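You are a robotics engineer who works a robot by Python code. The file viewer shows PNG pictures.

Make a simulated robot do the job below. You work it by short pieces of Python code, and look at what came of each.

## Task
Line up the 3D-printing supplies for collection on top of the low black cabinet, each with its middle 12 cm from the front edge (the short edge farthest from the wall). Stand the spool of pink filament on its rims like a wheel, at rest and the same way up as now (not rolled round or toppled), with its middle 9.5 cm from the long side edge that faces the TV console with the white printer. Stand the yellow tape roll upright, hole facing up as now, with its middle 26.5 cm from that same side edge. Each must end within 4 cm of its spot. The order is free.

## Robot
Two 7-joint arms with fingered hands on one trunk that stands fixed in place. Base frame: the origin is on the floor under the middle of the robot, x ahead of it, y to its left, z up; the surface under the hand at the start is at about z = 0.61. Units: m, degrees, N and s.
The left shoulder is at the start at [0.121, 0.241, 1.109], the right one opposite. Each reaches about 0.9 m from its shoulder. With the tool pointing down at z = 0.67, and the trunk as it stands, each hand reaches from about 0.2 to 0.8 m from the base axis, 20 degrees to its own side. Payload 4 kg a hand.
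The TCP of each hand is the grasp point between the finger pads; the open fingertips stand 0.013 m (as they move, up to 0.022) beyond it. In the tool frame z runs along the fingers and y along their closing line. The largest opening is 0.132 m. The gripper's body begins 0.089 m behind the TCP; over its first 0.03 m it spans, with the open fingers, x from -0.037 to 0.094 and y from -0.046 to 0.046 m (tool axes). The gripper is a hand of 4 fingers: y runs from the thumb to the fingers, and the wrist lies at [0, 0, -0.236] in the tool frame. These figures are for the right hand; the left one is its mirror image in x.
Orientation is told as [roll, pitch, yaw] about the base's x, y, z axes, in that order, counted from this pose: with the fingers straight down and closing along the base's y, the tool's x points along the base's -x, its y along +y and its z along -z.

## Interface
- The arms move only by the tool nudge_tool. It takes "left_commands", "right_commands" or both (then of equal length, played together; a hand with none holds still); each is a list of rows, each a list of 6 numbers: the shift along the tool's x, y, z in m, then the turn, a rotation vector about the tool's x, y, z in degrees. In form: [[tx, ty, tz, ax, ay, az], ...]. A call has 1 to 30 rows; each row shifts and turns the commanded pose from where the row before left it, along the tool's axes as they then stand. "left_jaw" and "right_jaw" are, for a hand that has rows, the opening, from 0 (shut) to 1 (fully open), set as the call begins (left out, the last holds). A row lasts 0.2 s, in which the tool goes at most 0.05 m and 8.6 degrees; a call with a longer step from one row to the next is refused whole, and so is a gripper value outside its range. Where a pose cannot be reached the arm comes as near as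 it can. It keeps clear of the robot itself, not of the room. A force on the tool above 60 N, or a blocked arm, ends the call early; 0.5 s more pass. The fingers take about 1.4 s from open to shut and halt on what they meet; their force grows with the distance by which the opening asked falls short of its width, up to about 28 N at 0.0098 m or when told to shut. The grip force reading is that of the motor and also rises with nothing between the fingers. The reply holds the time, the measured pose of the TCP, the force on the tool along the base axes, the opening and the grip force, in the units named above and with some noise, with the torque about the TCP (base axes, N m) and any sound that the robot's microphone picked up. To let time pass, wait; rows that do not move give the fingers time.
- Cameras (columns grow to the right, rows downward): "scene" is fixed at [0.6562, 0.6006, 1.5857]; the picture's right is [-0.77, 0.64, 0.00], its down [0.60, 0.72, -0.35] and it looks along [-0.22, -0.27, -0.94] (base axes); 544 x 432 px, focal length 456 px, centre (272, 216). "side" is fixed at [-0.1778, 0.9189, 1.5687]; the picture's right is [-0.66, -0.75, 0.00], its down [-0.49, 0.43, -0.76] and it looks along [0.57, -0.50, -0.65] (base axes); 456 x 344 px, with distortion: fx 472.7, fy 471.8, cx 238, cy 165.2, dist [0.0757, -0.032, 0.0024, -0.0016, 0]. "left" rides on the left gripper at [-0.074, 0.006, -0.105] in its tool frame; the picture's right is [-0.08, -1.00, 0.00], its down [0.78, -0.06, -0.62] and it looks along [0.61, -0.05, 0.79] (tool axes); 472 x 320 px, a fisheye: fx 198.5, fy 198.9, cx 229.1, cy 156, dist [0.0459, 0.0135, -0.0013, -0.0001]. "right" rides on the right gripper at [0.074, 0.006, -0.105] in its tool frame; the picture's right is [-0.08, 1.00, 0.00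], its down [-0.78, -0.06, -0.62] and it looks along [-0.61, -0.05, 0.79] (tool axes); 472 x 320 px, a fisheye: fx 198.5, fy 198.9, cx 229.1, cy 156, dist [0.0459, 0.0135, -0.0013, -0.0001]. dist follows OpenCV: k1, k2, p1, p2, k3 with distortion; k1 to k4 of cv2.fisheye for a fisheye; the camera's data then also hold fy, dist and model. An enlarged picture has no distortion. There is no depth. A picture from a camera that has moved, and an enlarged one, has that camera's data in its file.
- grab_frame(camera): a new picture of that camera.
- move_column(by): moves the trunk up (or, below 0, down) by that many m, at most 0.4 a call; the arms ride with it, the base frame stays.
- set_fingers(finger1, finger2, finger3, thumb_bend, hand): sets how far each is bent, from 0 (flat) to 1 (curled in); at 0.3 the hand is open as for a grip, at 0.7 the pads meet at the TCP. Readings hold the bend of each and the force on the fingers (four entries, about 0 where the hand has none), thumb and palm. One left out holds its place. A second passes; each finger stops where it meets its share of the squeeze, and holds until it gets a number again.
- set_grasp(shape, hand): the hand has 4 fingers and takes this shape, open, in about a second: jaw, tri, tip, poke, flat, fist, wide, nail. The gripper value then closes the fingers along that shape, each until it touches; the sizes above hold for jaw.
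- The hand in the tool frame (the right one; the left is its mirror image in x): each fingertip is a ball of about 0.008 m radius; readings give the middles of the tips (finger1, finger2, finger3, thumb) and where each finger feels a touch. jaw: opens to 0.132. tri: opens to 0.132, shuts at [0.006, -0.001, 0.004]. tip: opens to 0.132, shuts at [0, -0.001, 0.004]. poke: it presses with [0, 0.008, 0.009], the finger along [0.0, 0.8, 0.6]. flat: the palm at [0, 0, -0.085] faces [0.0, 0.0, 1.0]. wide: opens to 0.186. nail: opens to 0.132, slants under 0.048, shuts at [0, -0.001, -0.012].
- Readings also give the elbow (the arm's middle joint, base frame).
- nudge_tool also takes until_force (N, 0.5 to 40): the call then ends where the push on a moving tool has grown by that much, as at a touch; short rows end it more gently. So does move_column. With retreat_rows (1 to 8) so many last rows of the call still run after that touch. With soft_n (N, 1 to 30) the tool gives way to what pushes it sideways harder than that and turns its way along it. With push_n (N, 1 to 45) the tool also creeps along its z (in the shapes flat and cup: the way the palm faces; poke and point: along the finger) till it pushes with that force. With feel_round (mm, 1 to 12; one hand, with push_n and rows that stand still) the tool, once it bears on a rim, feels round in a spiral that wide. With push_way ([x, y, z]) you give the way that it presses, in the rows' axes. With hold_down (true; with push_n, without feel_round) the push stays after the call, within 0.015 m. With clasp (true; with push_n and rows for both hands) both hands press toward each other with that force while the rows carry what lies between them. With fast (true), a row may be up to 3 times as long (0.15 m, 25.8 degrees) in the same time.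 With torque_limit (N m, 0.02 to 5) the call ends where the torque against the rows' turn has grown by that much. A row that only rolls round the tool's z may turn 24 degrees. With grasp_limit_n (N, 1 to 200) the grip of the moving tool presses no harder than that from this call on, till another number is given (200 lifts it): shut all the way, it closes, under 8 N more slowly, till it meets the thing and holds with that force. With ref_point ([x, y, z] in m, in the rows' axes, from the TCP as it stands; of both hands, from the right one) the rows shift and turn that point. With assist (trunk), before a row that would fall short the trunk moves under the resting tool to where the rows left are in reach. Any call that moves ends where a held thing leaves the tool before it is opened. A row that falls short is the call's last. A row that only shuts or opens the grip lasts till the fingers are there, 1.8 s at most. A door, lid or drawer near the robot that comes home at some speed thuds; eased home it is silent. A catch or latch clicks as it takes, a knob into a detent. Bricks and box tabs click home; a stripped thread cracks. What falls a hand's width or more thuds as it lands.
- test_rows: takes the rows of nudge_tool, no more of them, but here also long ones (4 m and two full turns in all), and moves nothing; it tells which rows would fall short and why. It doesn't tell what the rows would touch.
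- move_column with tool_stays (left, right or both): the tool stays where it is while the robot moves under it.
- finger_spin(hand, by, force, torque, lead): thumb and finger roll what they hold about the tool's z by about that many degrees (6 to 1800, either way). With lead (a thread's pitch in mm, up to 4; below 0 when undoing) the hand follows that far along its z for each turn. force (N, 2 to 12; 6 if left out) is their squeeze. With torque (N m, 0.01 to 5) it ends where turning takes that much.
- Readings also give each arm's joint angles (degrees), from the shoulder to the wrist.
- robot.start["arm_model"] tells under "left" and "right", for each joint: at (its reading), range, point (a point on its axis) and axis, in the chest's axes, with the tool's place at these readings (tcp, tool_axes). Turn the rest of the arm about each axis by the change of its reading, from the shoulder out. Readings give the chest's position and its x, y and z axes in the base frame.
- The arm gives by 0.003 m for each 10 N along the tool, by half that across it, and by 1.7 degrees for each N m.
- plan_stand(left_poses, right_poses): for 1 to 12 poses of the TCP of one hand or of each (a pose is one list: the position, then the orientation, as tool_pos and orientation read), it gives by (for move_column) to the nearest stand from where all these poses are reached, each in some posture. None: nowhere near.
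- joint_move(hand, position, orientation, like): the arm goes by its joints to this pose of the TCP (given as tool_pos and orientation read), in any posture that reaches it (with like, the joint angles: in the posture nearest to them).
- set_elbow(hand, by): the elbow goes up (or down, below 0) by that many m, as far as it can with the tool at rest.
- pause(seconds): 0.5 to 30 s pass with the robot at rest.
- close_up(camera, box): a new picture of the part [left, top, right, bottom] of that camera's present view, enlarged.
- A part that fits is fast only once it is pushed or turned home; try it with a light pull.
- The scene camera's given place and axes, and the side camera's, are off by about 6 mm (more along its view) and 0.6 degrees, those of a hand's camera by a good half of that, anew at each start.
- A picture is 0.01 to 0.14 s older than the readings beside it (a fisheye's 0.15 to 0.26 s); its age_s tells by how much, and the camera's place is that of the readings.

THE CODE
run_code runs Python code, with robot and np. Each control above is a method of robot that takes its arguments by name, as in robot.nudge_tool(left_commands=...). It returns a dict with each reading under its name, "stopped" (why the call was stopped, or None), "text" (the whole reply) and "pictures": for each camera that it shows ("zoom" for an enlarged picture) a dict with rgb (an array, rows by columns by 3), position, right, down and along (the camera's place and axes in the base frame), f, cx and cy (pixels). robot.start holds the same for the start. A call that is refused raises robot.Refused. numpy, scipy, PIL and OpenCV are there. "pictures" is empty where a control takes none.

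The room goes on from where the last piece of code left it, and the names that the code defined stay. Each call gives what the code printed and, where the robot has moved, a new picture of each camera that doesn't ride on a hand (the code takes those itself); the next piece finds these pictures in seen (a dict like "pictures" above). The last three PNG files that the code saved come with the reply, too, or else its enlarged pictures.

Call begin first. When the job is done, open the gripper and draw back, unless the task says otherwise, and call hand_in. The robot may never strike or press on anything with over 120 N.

Request:
begin()

```text
The code runs in /workdir/runs/start0.
time: 0.0
left_tool_pos: [0.3605, 0.3899, 0.9299]
left_orientation: [0.1, 0.0, 0.0]
left_ft_force: [0.2, 0.6, 0.0]
left_torque: [0.01, -0.01, 0.0]
left_grip_width: 0.1316
left_grip_force: 0.0
left_shape: jaw
left_bend: [0.3, 0.3, 0.3, 0.3]
left_finger forces: [0.0, 0.1, 0.0, 0.0, 0.0, 0.1]
left_fingertips: [[-0.0233, 0.0735, 0.0049], [0.0005, 0.0741, 0.0054], [0.0226, 0.0741, 0.0052], [-0.0003, -0.0765, 0.004]]
left_joint angles: [169.3, -12.4, -43.6, 139.3, 46.6, -38.0, 12.4]
left_elbow: [0.2931, 0.1857, 1.4007]
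right_tool_pos: [0.5275, 0.0601, 0.9714]
right_orientation: [0.1, 0.1, 0.0]
right_ft_force: [-0.6, 0.0, -0.7]
right_torque: [0.03, 0.0, 0.0]
right_grip_width: 0.1319
right_grip_force: 0.1
right_shape: jaw
right_bend: [0.3, 0.3, 0.3, 0.3]
right_finger forces: [0.0, 0.0, 0.0, 0.0, 0.0, 0.1]
right_fingertips: [[0.0227, 0.0736, 0.0047], [0.0002, 0.0741, 0.0036], [-0.0227, 0.0739, 0.0054], [-0.0005, -0.0751, 0.0036]]
right_joint angles: [150.9, -5.0, 51.2, 88.3, -35.6, -61.9, -28.1]
right_elbow: [0.3762, -0.1894, 1.3356]
trunk travel left (down, up): [-0.125, 0.226]
chest position: [0.1005, -0.0002, 1.1144]
chest axes: [[0.9615, 0.0, -0.275], [0.0, 1.0, 0.0], [0.275, 0.0, 0.9615]]
at 0 s; pictures: scene, side
```

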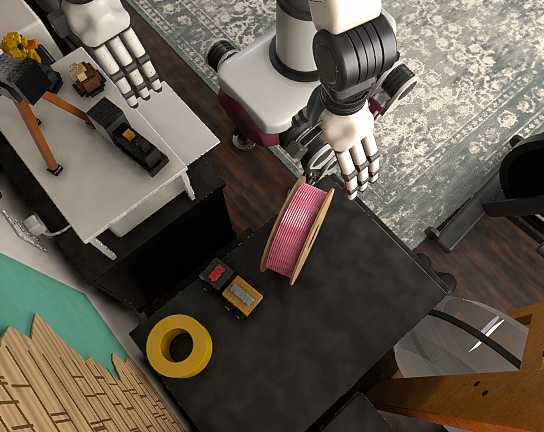

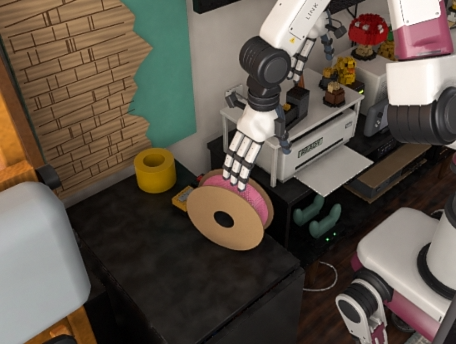

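```python
import numpy as np, cv2
from PIL import Image
print(robot.start.keys())
for k,v in robot.start['pictures'].items():
    print(k,{a:(b if a!='rgb' else b.shape) for a,b in v.items()})
print(robot.start['arm_model'])
r=robot.grab_frame(camera='scene'); print(r['text'])
def save(p,name,s=2):
    im=Image.fromarray(p['rgb']); im=im.resize((im.width*s,im.height*s),Image.LANCZOS); im.save(name)
z=robot.close_up(camera='scene',box=[120,150,470,432]); print(z['text']); print({a:(b if a!='rgb' else b.shape) for a,b in z['pictures']['zoom'].items()})
save(z['pictures']['zoom'],'a.png',1)
z=robot.close_up(camera='side',box=[50,120,330,344]); save(z['pictures']['zoom'],'b.png',1)
l=robot.grab_frame(camera='left'); save(l['pictures']['left'],'c.png',2)
```

```text
dict_keys(['stopped', 'text', 'time', 'left_tool_pos', 'left_orientation', 'left_ft_force', 'left_torque', 'left_grip_width', 'left_grip_force', 'left_shape', 'left_bend', 'left_finger forces', 'left_fingertips', 'left_joint angles', 'left_elbow', 'right_tool_pos', 'right_orientation', 'right_ft_force', 'right_torque', 'right_grip_width', 'right_grip_force', 'right_shape', 'right_bend', 'right_finger forces', 'right_fingertips', 'right_joint angles', 'right_elbow', 'trunk travel left (down, up)', 'chest position', 'chest axes', 'pictures', 'arm_model'])
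scene {'position': array([0.6562, 0.6006, 1.5857]), 'right': array([-0.7665,  0.6422,  0.    ]), 'down': array([ 0.6024,  0.719 , -0.3465]), 'along': array([-0.2226, -0.2656, -0.938 ]), 'f': 455.9, 'cx': 272.0, 'cy': 216.0, 'age_s': 0.064, 'rgb': (432, 544, 3)}
right {'position': array([0.453 , 0.0656, 1.0746]), 'right': array([ 7.66e-02,  9.97e-01, -6.00e-04]), 'down': array([ 0.7849, -0.0599,  0.6167]), 'along': array([ 0.6148, -0.0477, -0.7873]), 'f': 198.5, 'cx': 229.1, 'cy': 156.0, 'fy': 198.9, 'dist': array([ 0.0459,  0.0135, -0.0013, -0.0001]), 'model': 'fisheye', 'age_s': 0.212, 'rgb': (320, 472, 3)}
left {'position': array([0.4341, 0.3975, 1.0337]), 'right': array([ 7.77e-02, -9.97e-01,  9.00e-04]), 'down': array([-0.786 , -0.0607,  0.6152]), 'along': array([-0.6133, -0.0486, -0.7884]), 'f': 198.5, 'cx': 229.1, 'cy': 156.0, 'fy': 198.9, 'dist': array([ 0.0459,  0.0135, -0.0013, -0.0001]), 'model': 'fisheye', 'age_s': 0.227, 'rgb': (320, 472, 3)}
side {'position': array([-0.1778,  0.9189,  1.5687]), 'right': array([-0.6636, -0.7481,  0.    ]), 'down': array([-0.4884,  0.4332, -0.7575]), 'along': array([ 0.5667, -0.5027, -0.6528]), 'f': 472.7, 'cx': 238.0, 'cy': 165.2, 'fy': 471.8, 'dist': array([ 0.0757, -0.032 ,  0.0024, -0.0016,  0.    ]), 'model': 'radial', 'age_s': 0.107, 'rgb': (344, 456, 3)}
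{'left': {'at': [169.34, -12.37, -43.64, 139.33, 46.61, -38.05, 12.44], 'range': [[-66.0, 170.0], [-23.0, 147.0], [-147.0, 147.0], [2.0, 144.0], [-164.0, 164.0], [-115.0, 115.0], [-172.0, 172.0]], 'point': [[0.02, 0.1702, 0.0], [0.02, 0.2412, 0.0], [0.0386, 0.2191, 0.0988], [0.1045, 0.1881, 0.3298], [0.16, 0.2605, 0.276], [0.2342, 0.3901, 0.1208], [0.2493, 0.3901, 0.0679]], 'axis': [[0.0, -1.0, 0.0], [-0.9827, 0.0, 0.185], [-0.1807, 0.2143, -0.9599], [-0.6495, 0.7069, 0.2801], [-0.3443, -0.6018, 0.7206], [0.9388, -0.2156, 0.2686], [-0.275, -0.0001, 0.9614]], 'slides': [False, False, False, False, False, False, False], 'tcp': [0.2992, 0.3901, -0.1064], 'tool_axes': [[-0.9614, 0.0001, -0.275], [0.0001, 1.0, 0.0001], [0.275, 0.0001, -0.9614]]}, 'right': {'at': [150.85, -5.0, 51.2, 88.3, -35.6, -61.92, -28.07], 'range': [[-66.0, 170.0], [-23.0, 147.0], [-147.0, 147.0], [2.0, 144.0], [-164.0, 164.0], [-115.0, 115.0], [-172.0, 172.0]], 'point': [[0.02, -0.1702, 0.0], [0.02, -0.2412, 0.0], [0.07, -0.2322, 0.0896], [0.2022, -0.1877, 0.2875], [0.27, -0.1068, 0.28], [0.3838, 0.061, 0.207], [0.399, 0.061, 0.1542]], 'axis': [[0.0, -1.0, 0.0], [0.8734, 0.0, -0.4871], [0.4852, 0.0871, 0.87], [-0.7073, 0.6242, 0.3319], [0.5283, 0.7786, -0.3386], [0.8485, -0.4702, 0.2426], [0.2749, -0.0001, -0.9615]], 'slides': [False, False, False, False, False, False, False], 'tcp': [0.4488, 0.0609, -0.0202], 'tool_axes': [[-0.9615, -0.0004, -0.2749], [-0.0003, 1.0, -0.0002], [0.2749, -0.0001, -0.9615]]}}
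taken
1.53 times; it has an f, cx and cy of its own
{'position': array([0.6562, 0.6006, 1.5857]), 'right': array([-0.7665,  0.6422,  0.    ]), 'down': array([ 0.6024,  0.719 , -0.3465]), 'along': array([-0.2226, -0.2656, -0.938 ]), 'f': 698.4, 'cx': 236.8, 'cy': 101.1, 'age_s': 0.064, 'rgb': (432, 544, 3)}
at 0 s; pictures: a.png, b.png, c.png
```

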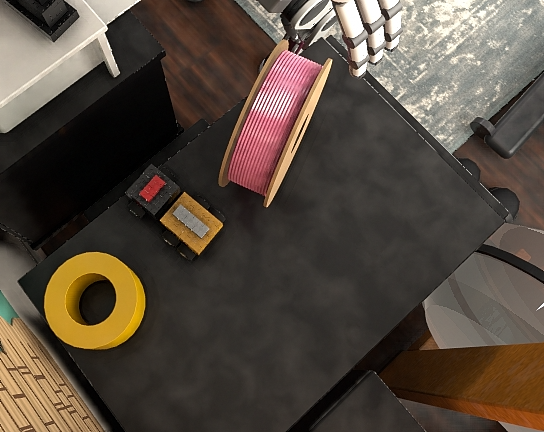

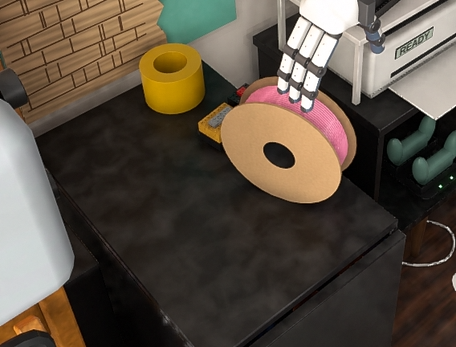

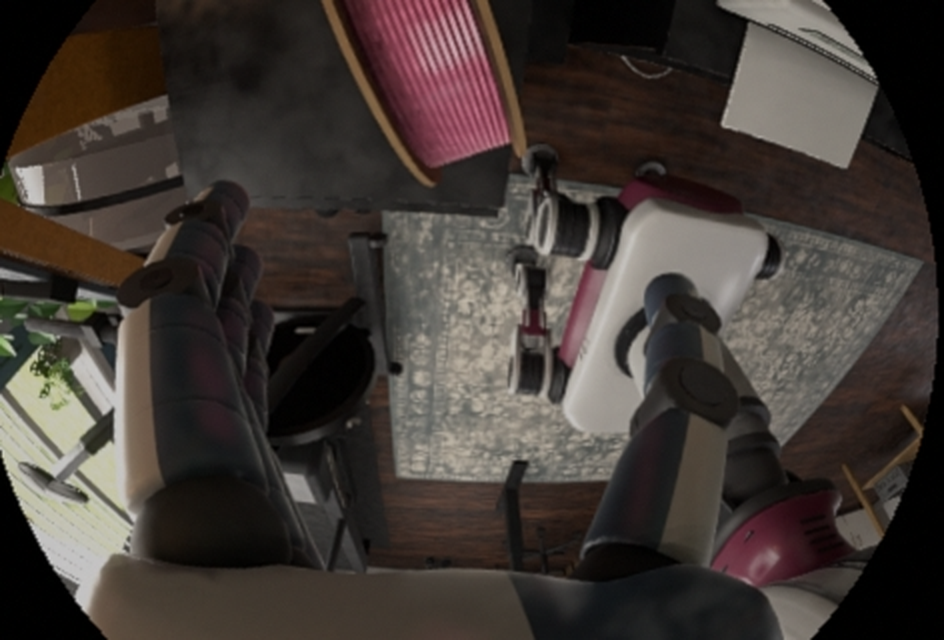

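```python
from scipy.spatial.transform import Rotation as Rot
def ray(p,u,v):
    m=p.get('model')
    fx=p['f']; fy=p.get('fy',fx)
    K=np.array([[fx,0,p['cx']],[0,fy,p['cy']],[0,0,1.]])
    pt=np.array([[[u,v]]],float)
    if m=='fisheye': x,y=cv2.fisheye.undistortPoints(pt,K,np.array(p['dist'],float))[0,0]
    elif m=='radial': x,y=cv2.undistortPoints(pt,K,np.array(p['dist'],float))[0,0]
    else: x,y=(u-p['cx'])/fx,(v-p['cy'])/fy
    d=np.array(p['right'])*x+np.array(p['down'])*y+np.array(p['along'])
    return np.array(p['position']),d/np.linalg.norm(d)
def onz(p,u,v,z):
    o,d=ray(p,u,v); return o+d*(z-o[2])/d[2]
def proj(p,P):
    P=np.atleast_2d(np.array(P,float))-p['position']
    c=np.stack([P@p['right'],P@p['down'],P@p['along']],1)
    fx=p['f']; fy=p.get('fy',fx); m=p.get('model')
    if m=='fisheye':
        r=np.hypot(c[:,0],c[:,1]); th=np.arctan2(r,c[:,2]); k=p['dist']
        td=th*(1+k[0]*th**2+k[1]*th**4+k[2]*th**6+k[3]*th**8)
        return np.stack([fx*td*c[:,0]/np.maximum(r,1e-9)+p['cx'],fy*td*c[:,1]/np.maximum(r,1e-9)+p['cy']],1)
    if m=='radial':
        K=np.array([[fx,0,p['cx']],[0,fy,p['cy']],[0,0,1.]])
        return cv2.projectPoints(c,np.zeros(3),np.zeros(3),K,np.array(p['dist'],float))[0][:,0]
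    return np.stack([fx*c[:,0]/c[:,2]+p['cx'],fy*c[:,1]/c[:,2]+p['cy']],1)
def tri(obs):
    A=np.zeros((3,3));b=np.zeros(3);R=[]
    for p,u,v in obs:
        o,d=ray(p,u,v); M=np.eye(3)-np.outer(d,d); A+=M;b+=M@o;R.append((o,M))
    X=np.linalg.solve(A,b); return X,[np.linalg.norm(M@(X-o)) for o,M in R]
def zoom(cam,box,name=None,s=2,gamma=1.0):
    p=robot.close_up(camera=cam,box=box)['pictures']['zoom']
    if name: show(p,name,s,gamma)
    return p
def show(p,name,s=2,gamma=1.0,pts=None):
    a=p['rgb']
    if gamma!=1: a=(255*(a/255.)**gamma).astype(np.uint8)
    a=cv2.resize(a,None,fx=s,fy=s,interpolation=cv2.INTER_CUBIC)
    if pts is not None:
        for q in proj(p,pts):
            if np.all(np.abs(q)<1e4): cv2.circle(a,(int(round((q[0]+.5)*s-.5)),int(round((q[1]+.5)*s-.5))),1,(0,255,0),-1)
    Image.fromarray(a).save(name)
np.set_printoptions(precision=4,suppress=True)
Z1=zoom('scene',[230,150,470,340],'a.png',2,0.6)
Z2=zoom('scene',[110,240,350,432],'b.png',2,0.6)
Z3=zoom('side',[50,130,334,344],'c.png',2,0.6)
```

```text
at 0 s; pictures: a.png, b.png, c.png
```

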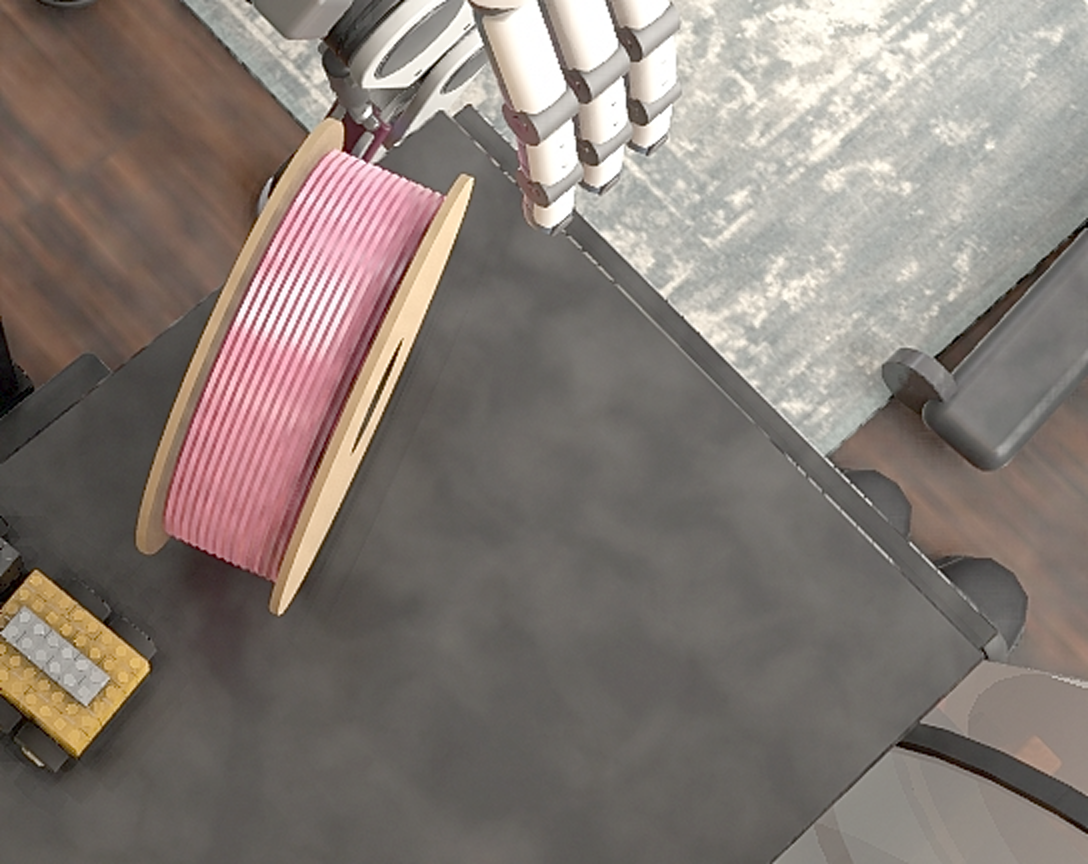

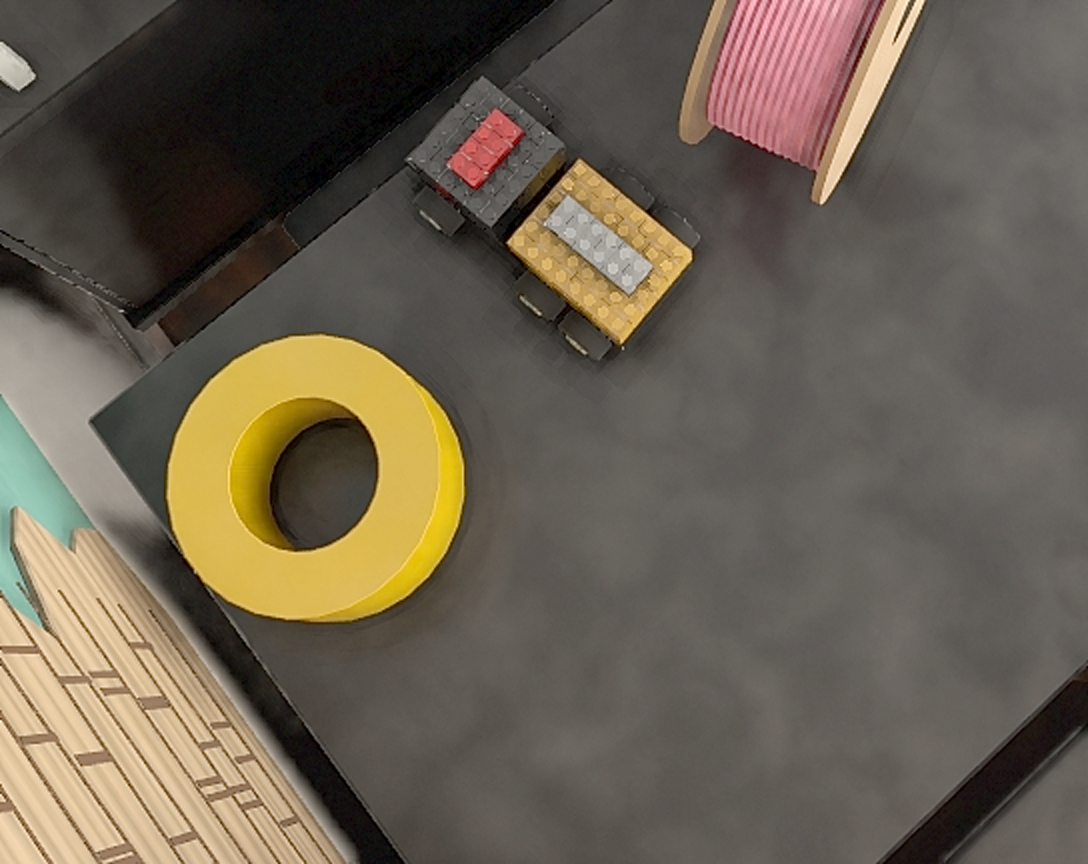

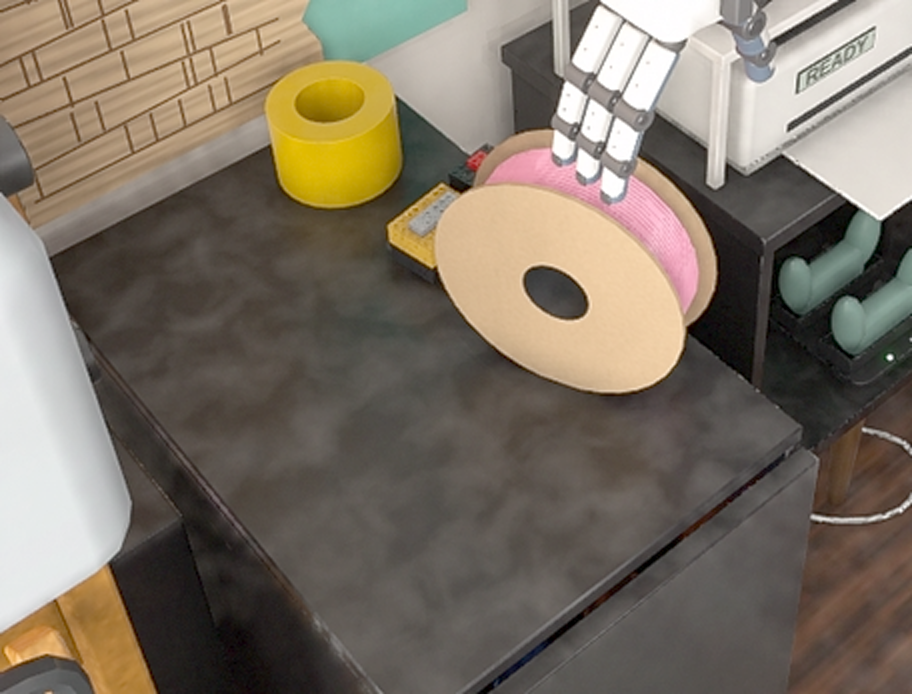

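```python
def h(x,y,s=2): return ((x+.5)/s-.5,(y+.5)/s-.5)
print('front-right corner',tri([(Z1,*h(444,111)),(Z3,*h(802,428))]))
for z in (0.60,0.61,0.62):
    print(z)
    print(' FR',onz(Z1,*h(444,111),z),onz(Z3,*h(802,428),z))
    print(' FL',onz(Z1,*h(983,658),z))
    print(' BR',onz(Z2,*h(90,420),z))
    print(' back edge',onz(Z2,*h(405,862),z),onz(Z3,*h(55,257),z),onz(Z3,*h(260,150),z))
    print(' left edge',onz(Z1,*h(775,862),z),onz(Z2,*h(890,852),z),onz(Z2,*h(1086,667),z),onz(Z3,*h(380,690),z),onz(Z3,*h(200,482),z))
    print(' right edge',onz(Z1,*h(5,460),z),onz(Z1,*h(215,292),z),onz(Z2,*h(300,247),z),onz(Z3,*h(700,343),z),onz(Z3,*h(410,108),z))
    print(' front edge',onz(Z3,*h(465,688),z),onz(Z3,*h(640,550),z))
print('tape top',tri([(Z2,*h(304,475)),(Z3,*h(330,100))]))
print('spool hole',tri([(Z1,*h(378,396)),(Z3,*h(556,292))]))
```

```text
front-right corner (array([0.264 , 0.3308, 0.6359]), [np.float64(0.004704303047556024), np.float64(0.004704303047556116)])
0.6
 FR [0.2517 0.3253 0.6   ] [0.2802 0.3028 0.6   ]
 FL [0.2489 0.704  0.6   ]
 BR [0.8219 0.3298 0.6   ]
 back edge [0.8215 0.575  0.6   ] [0.8415 0.6554 0.6   ] [0.8429 0.4457 0.6   ]
 left edge [0.3928 0.7066 0.6   ] [0.6568 0.7078 0.6   ] [0.5392 0.7077 0.6   ] [0.3196 0.6781 0.6   ] [0.5488 0.6822 0.6   ]
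 right edge [0.5465 0.3267 0.6   ] [0.4097 0.3256 0.6   ] [0.6991 0.3269 0.6   ] [0.3958 0.3016 0.6   ] [0.7985 0.3032 0.6   ]
 front edge [0.2826 0.6343 0.6   ] [0.2833 0.4727 0.6   ]
0.61
 FR [0.2558 0.3281 0.61  ] [0.2755 0.3091 0.61  ]
 FL [0.253 0.703 0.61 ]
 BR [0.8203 0.3326 0.61  ]
 back edge [0.8199 0.5752 0.61  ] [0.831  0.6581 0.61  ] [0.8324 0.4505 0.61  ]
 left edge [0.3955 0.7056 0.61  ] [0.6568 0.7067 0.61  ] [0.5404 0.7067 0.61  ] [0.3145 0.6806 0.61  ] [0.5413 0.6847 0.61  ]
 right edge [0.5476 0.3294 0.61  ] [0.4122 0.3284 0.61  ] [0.6987 0.3297 0.61  ] [0.3899 0.3079 0.61  ] [0.7884 0.3096 0.61  ]
 front edge [0.2779 0.6372 0.61  ] [0.2786 0.4773 0.61  ]
0.62
 FR [0.2599 0.3309 0.62  ] [0.2708 0.3155 0.62  ]
 FL [0.2571 0.7019 0.62  ]
 BR [0.8186 0.3353 0.62  ]
 back edge [0.8182 0.5755 0.62  ] [0.8204 0.6608 0.62  ] [0.8218 0.4554 0.62  ]
 left edge [0.3982 0.7045 0.62  ] [0.6568 0.7056 0.62  ] [0.5416 0.7056 0.62  ] [0.3093 0.6831 0.62  ] [0.5338 0.6871 0.62  ]
 right edge [0.5487 0.3322 0.62  ] [0.4147 0.3312 0.62  ] [0.6982 0.3325 0.62  ] [0.384  0.3143 0.62  ] [0.7783 0.3159 0.62  ]
 front edge [0.2731 0.6401 0.62  ] [0.2738 0.4819 0.62  ]
tape top (array([0.7452, 0.4269, 0.7093]), [np.float64(0.008499350759207725), np.float64(0.008499350759207604)])
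spool hole (array([0.4193, 0.4407, 0.7392]), [np.float64(0.0054195891134101596), np.float64(0.005419589113410177)])
at 0 s; pictures: none, as the robot has not moved
```

```python
R0=np.diag([-1.,1,-1])
def Rof(o): return Rot.from_euler('xyz',o,degrees=True).as_matrix()@R0
def oof(R): return Rot.from_matrix(R@R0).as_euler('xyz',degrees=True)
last=dict(robot.start)
def upd(r):
    global last
    if 'left_tool_pos' in r: last=r
    return r
def pose(hand='left'): return np.array(last[hand+'_tool_pos'],float),Rof(last[hand+'_orientation'])
def rows_to(p0,Ra,p1,Rb,step=0.03,astep=6,n=None,ease=False):
    p1=np.array(p1,float)
    rv=Rot.from_matrix(Ra.T@Rb).as_rotvec()
    if n is None: n=int(max(1,np.ceil(np.linalg.norm(p1-p0)/step),np.ceil(np.degrees(np.linalg.norm(rv))/astep)))
    s=np.linspace(0,1,n+1)
    if ease: s=0.5-0.5*np.cos(np.pi*s)
    rows=[]
    for i in range(n):
        Ri=Ra@Rot.from_rotvec(rv*s[i]).as_matrix(); ds=s[i+1]-s[i]
        rows.append([float(x) for x in list(Ri.T@(p1-p0)*ds)+list(np.degrees(rv)*ds)])
    return rows
def brief(r,hand='left'):
    print('t',r.get('time'),'stop:',r.get('stopped'),'| pos',r[hand+'_tool_pos'],'ori',r[hand+'_orientation'],'F',r[hand+'_ft_force'],'T',r[hand+'_torque'],'w',r[hand+'_grip_width'],'gf',r[hand+'_grip_force'],'ff',r[hand+'_finger forces'],'q',r[hand+'_joint angles'],'elbow',r[hand+'_elbow'])
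    for ln in r['text'].split('\n'):
        if 'sound' in ln or 'touch' in ln or 'short' in ln: print('   ',ln)
def go(p,o=None,hand='left',step=0.03,astep=6,n=None,ease=False,test=False,**kw):
    p0,Ra=pose(hand); Rb=Ra if o is None else Rof(o)
    rows=rows_to(p0,Ra,p,Rb,step,astep,n,ease)
    if test:
        print(robot.test_rows(**{hand+'_commands':rows})['text']); return
    for i in range(0,len(rows),30):
        r=upd(robot.nudge_tool(**{hand+'_commands':rows[i:i+30]},**kw))
        if r['stopped']: break
    brief(r,hand); return r
def cam(c,name=None,s=2,gamma=0.7,pts=None):
    p=robot.grab_frame(camera=c)['pictures'][c]
    if name: show(p,name,s,gamma,pts)
    return p
L0=cam('left'); Rr0=cam('right','a.png')
print(robot.plan_stand(left_poses=[[0.745,0.42,0.68,0,0,0],[0.745,0.42,0.82,0,0,0],[0.38,0.59,0.68,0,0,0],[0.43,0.41,0.76,0,0,-25]])['text'])
go([0.55,0.52,0.93],[0,0,0],test=True)
go([0.55,0.52,0.93],[0,-30,0],test=True)
S0=cam('scene','b.png',2); D0=cam('side','c.png',2)
```

```text
by: -0.1
every row is in reach
left fingertips at the last pose, as now bent (base frame): [[0.573, 0.595, 0.924], [0.55, 0.595, 0.924], [0.527, 0.595, 0.924], [0.55, 0.445, 0.926]]
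every row is in reach
left fingertips at the last pose, as now bent (base frame): [[0.572, 0.594, 0.937], [0.552, 0.594, 0.925], [0.532, 0.594, 0.914], [0.551, 0.444, 0.926]]
at 0 s; pictures: scene, side, a.png, b.png, c.png
```

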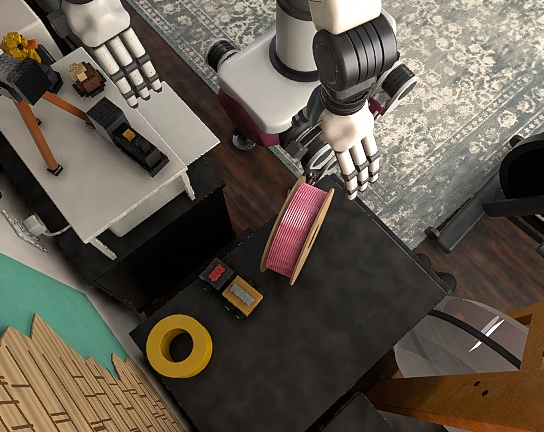

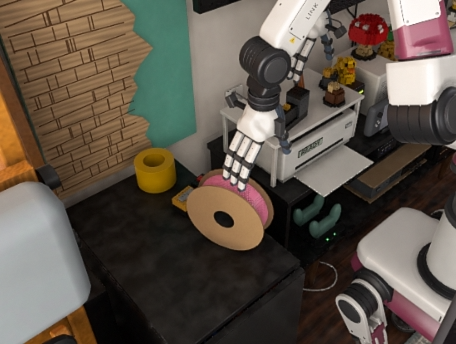

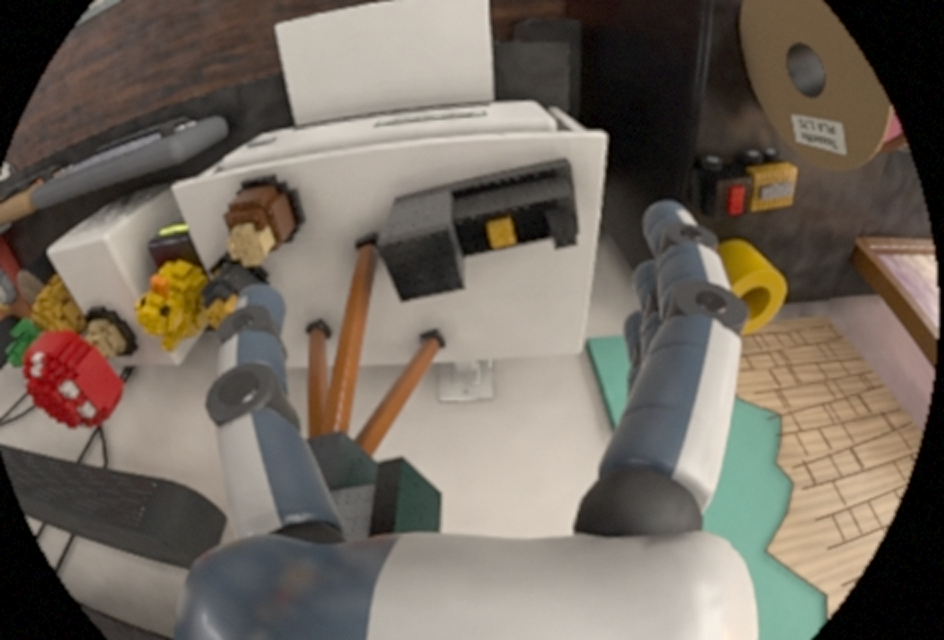

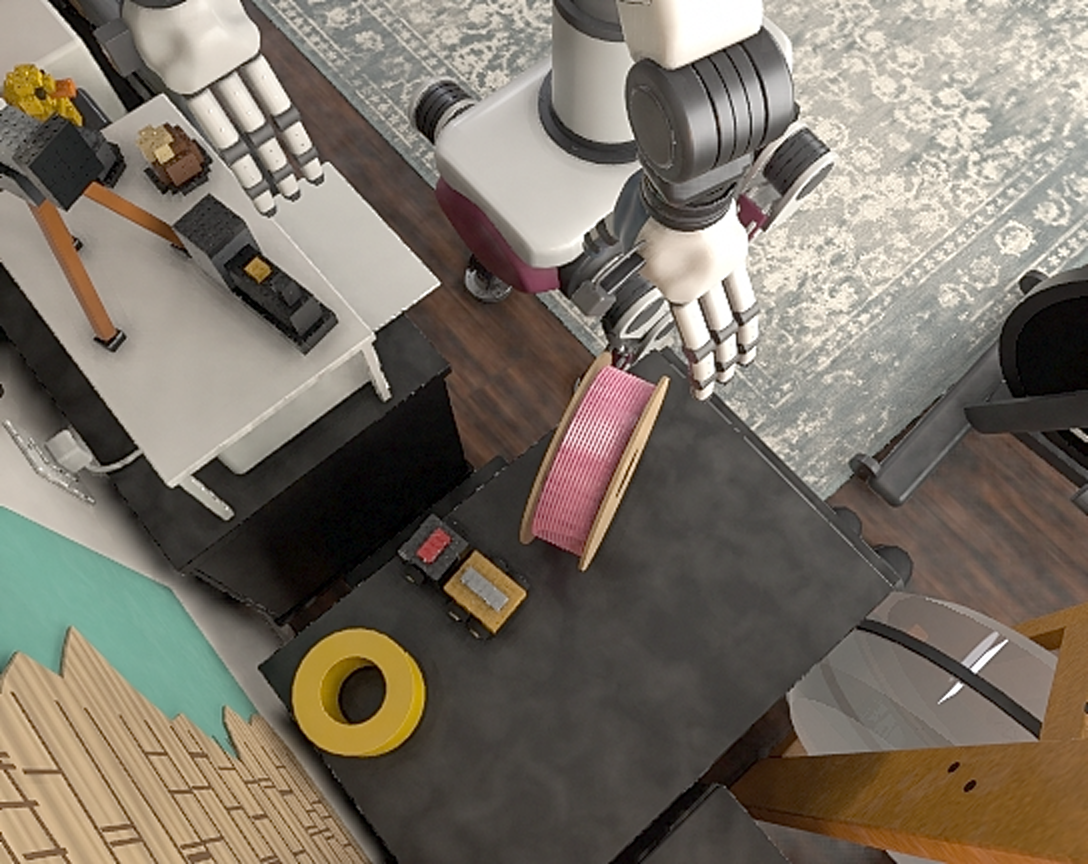

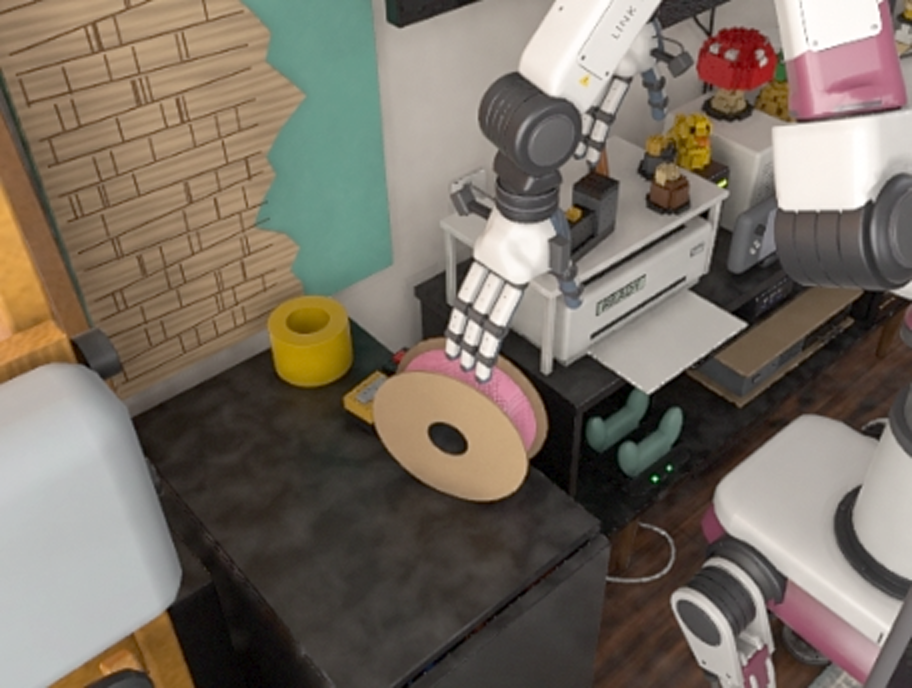

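```python
RZ0=zoom('right',[350,0,460,100],'c.png',2,0.6)
go([0.47,0.53,0.93],[0,-30,0])
robot.pause(seconds=0.5)
L1=cam('left','a.png',2,0.6)
print(L1['position'],L1['along'])
```

```text
t 1.8 stop: None | pos [0.4706, 0.5318, 0.93] ori [0.0, -30.0, -0.1] F [-0.6, -0.2, -0.8] T [0.02, 0.0, 0.0] w 0.1316 gf 0.1 ff [0.0, 0.0, 0.0, 0.0, 0.0, 0.0] q [165.1, 12.2, -53.9, 122.1, 82.3, -40.7, -31.2] elbow [0.3058, 0.3365, 1.3825]
[0.482  0.5378 1.0576] [-0.1379 -0.0486 -0.9893]
at 2 s; pictures: scene, side, c.png, a.png
```

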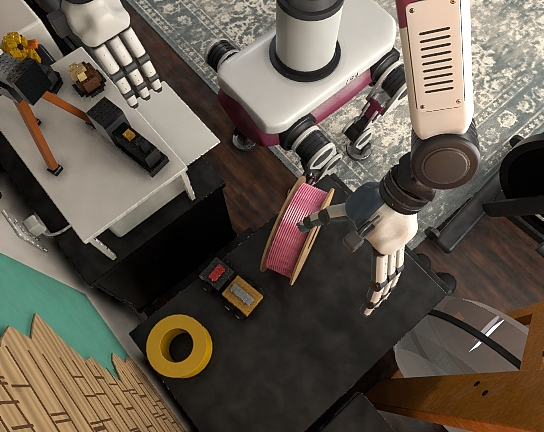

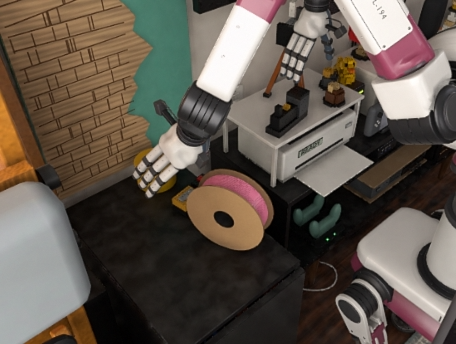

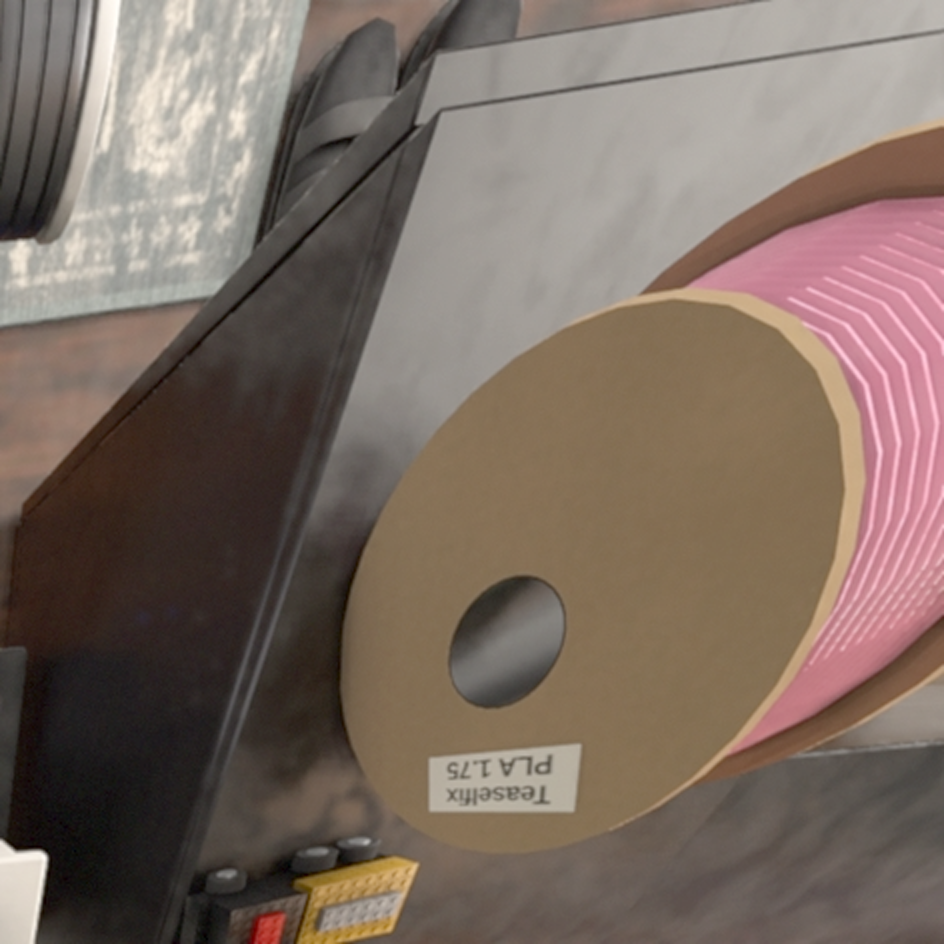

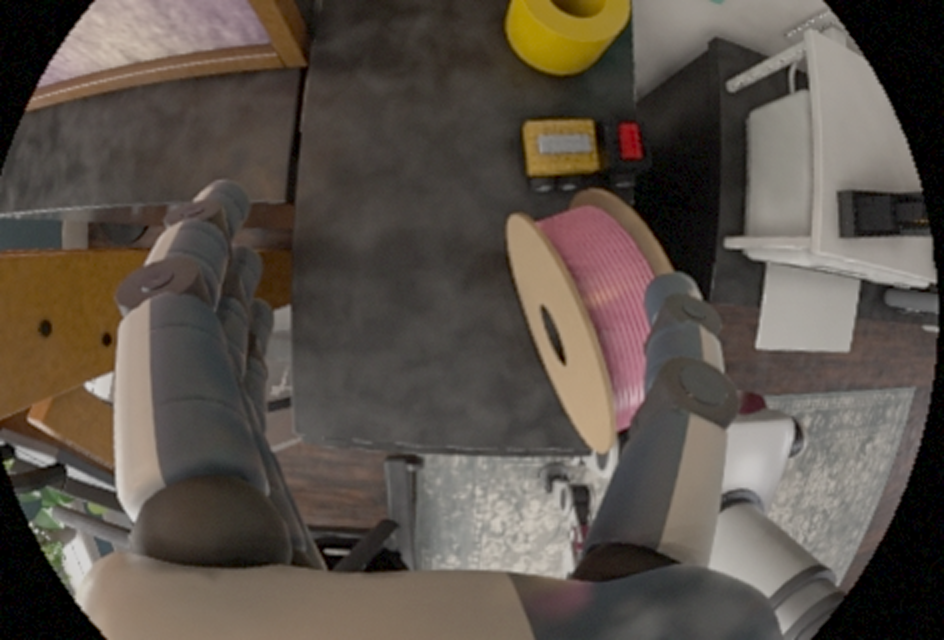

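```python
A1=zoom('left',[130,80,350,240],'a.png',2,0.6)
A2=zoom('left',[220,0,340,100],'b.png',2,0.6)
S1=zoom('scene',[240,160,360,300],'c.png',2,0.7)
for p in (A1,A2,S1): print(p['rgb'].shape,p['f'],p['cx'],p['cy'],p['along'])
```

```text
(472, 472, 3) 365.5 207.8 226.2 [-0.1379 -0.0486 -0.9893]
(472, 472, 3) 578.6 31.9 628.0 [-0.1379 -0.0486 -0.9893]
(432, 544, 3) 1406.8 185.6 172.8 [-0.2226 -0.2656 -0.938 ]
at 2 s; pictures: a.png, b.png, c.png
```

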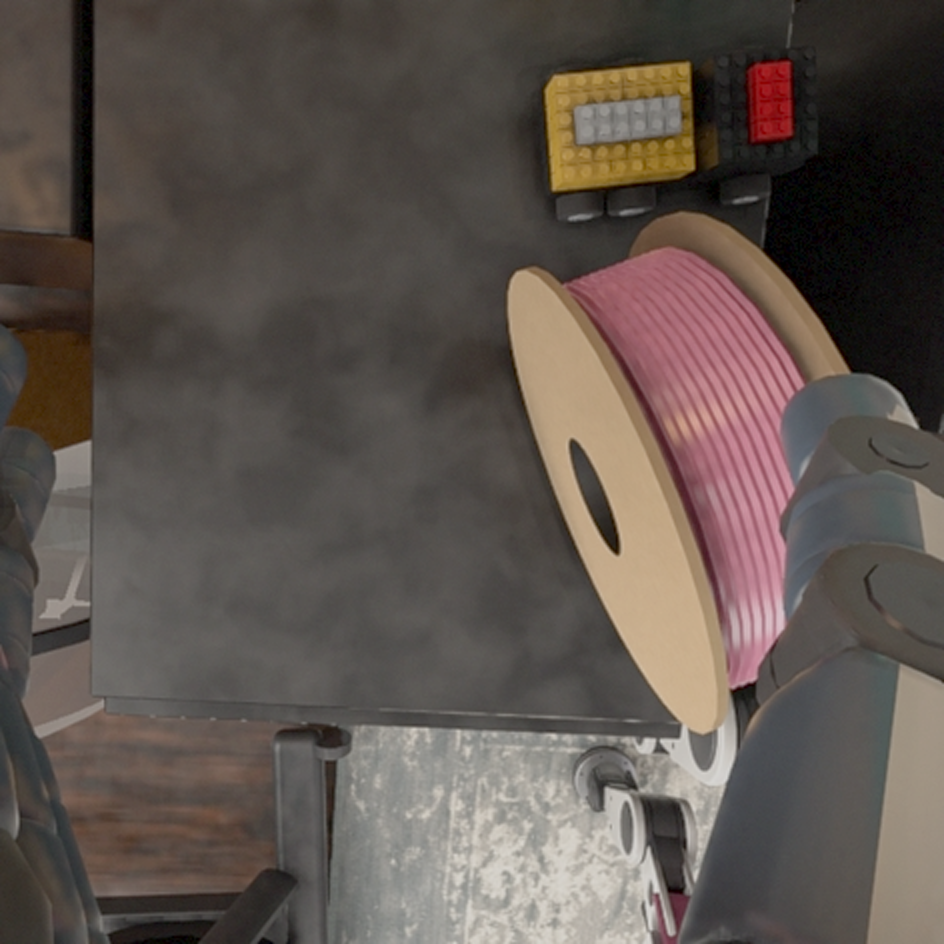

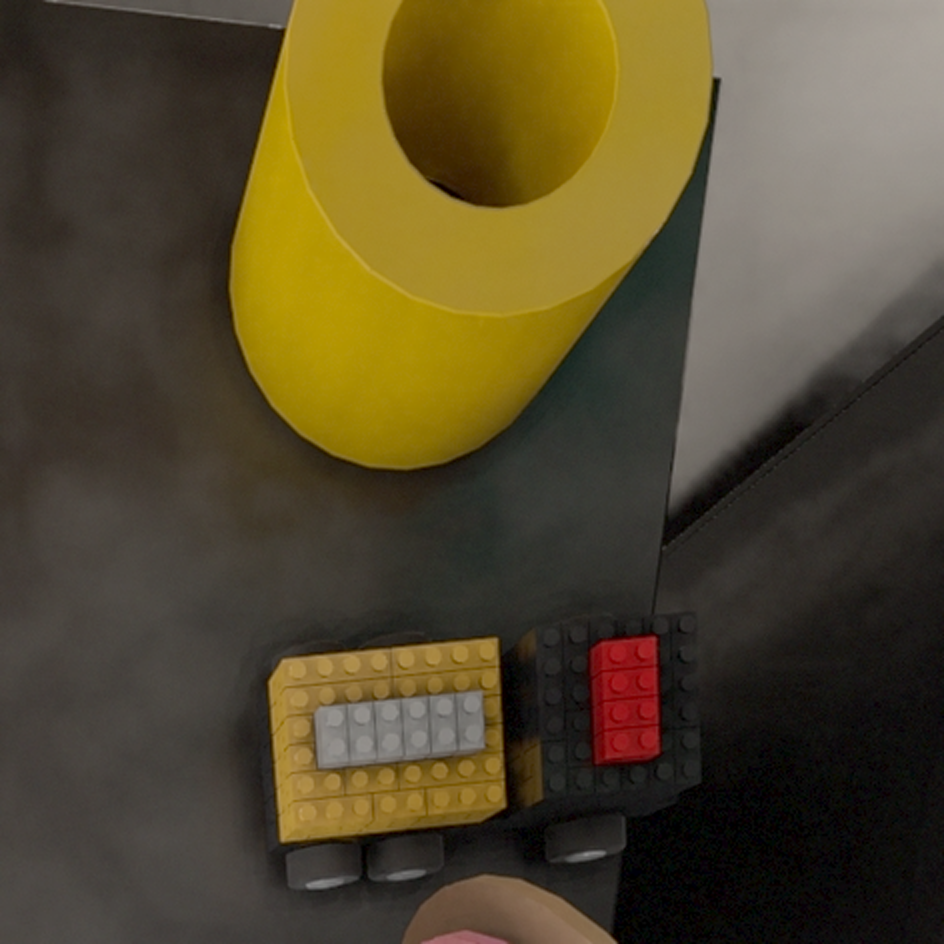

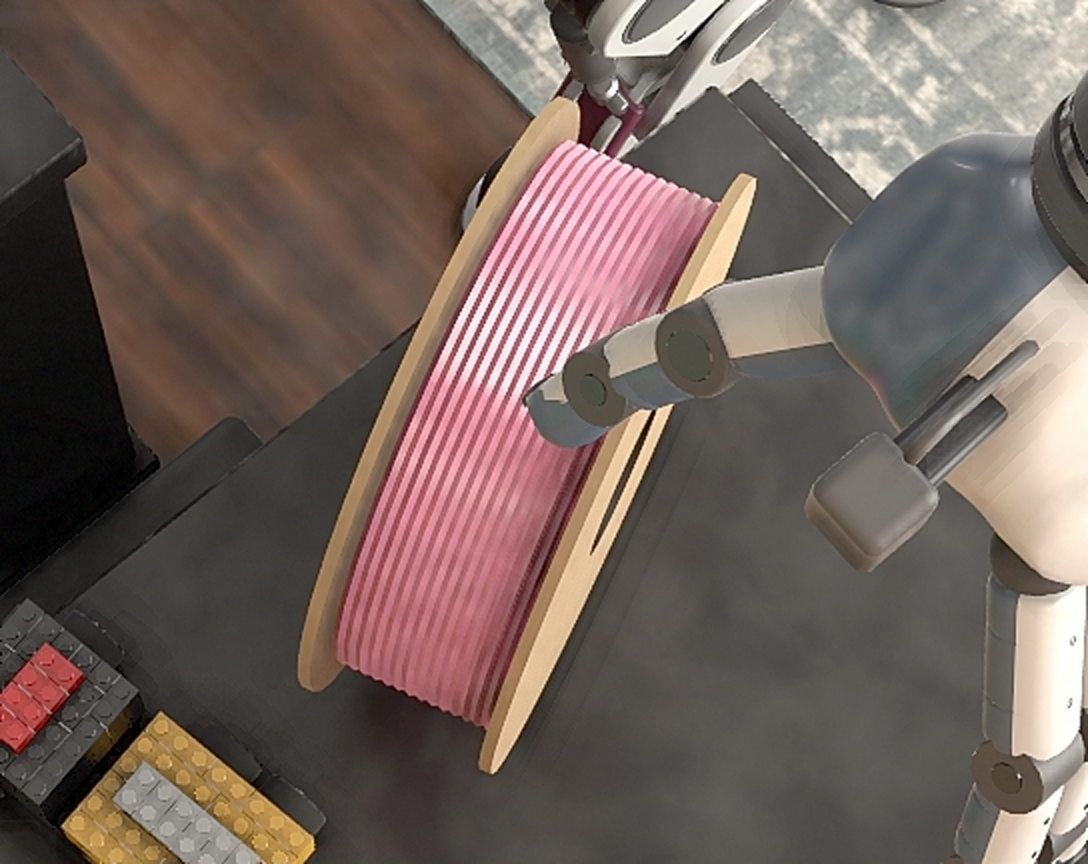

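```python
go([0.66,0.45,0.92],[0,-30,0])
robot.pause(seconds=0.5)
L2=cam('left','a.png',2,0.6)
B1=zoom('left',[150,30,350,200],'b.png',2,0.6)
B2=zoom('left',[130,140,330,290],'c.png',2,0.6)
```

```text
t 4.8 stop: None | pos [0.6583, 0.4489, 0.9199] ori [0.0, -30.0, -0.1] F [0.2, -0.7, 0.2] T [0.0, 0.01, -0.03] w 0.1316 gf 0.0 ff [0.0, 0.0, 0.0, 0.0, 0.0, 0.1] q [148.1, -3.7, -41.4, 101.1, 85.2, -41.4, -0.1] elbow [0.3933, 0.2419, 1.3147]
at 5 s; pictures: scene, side, a.png, b.png, c.png
```

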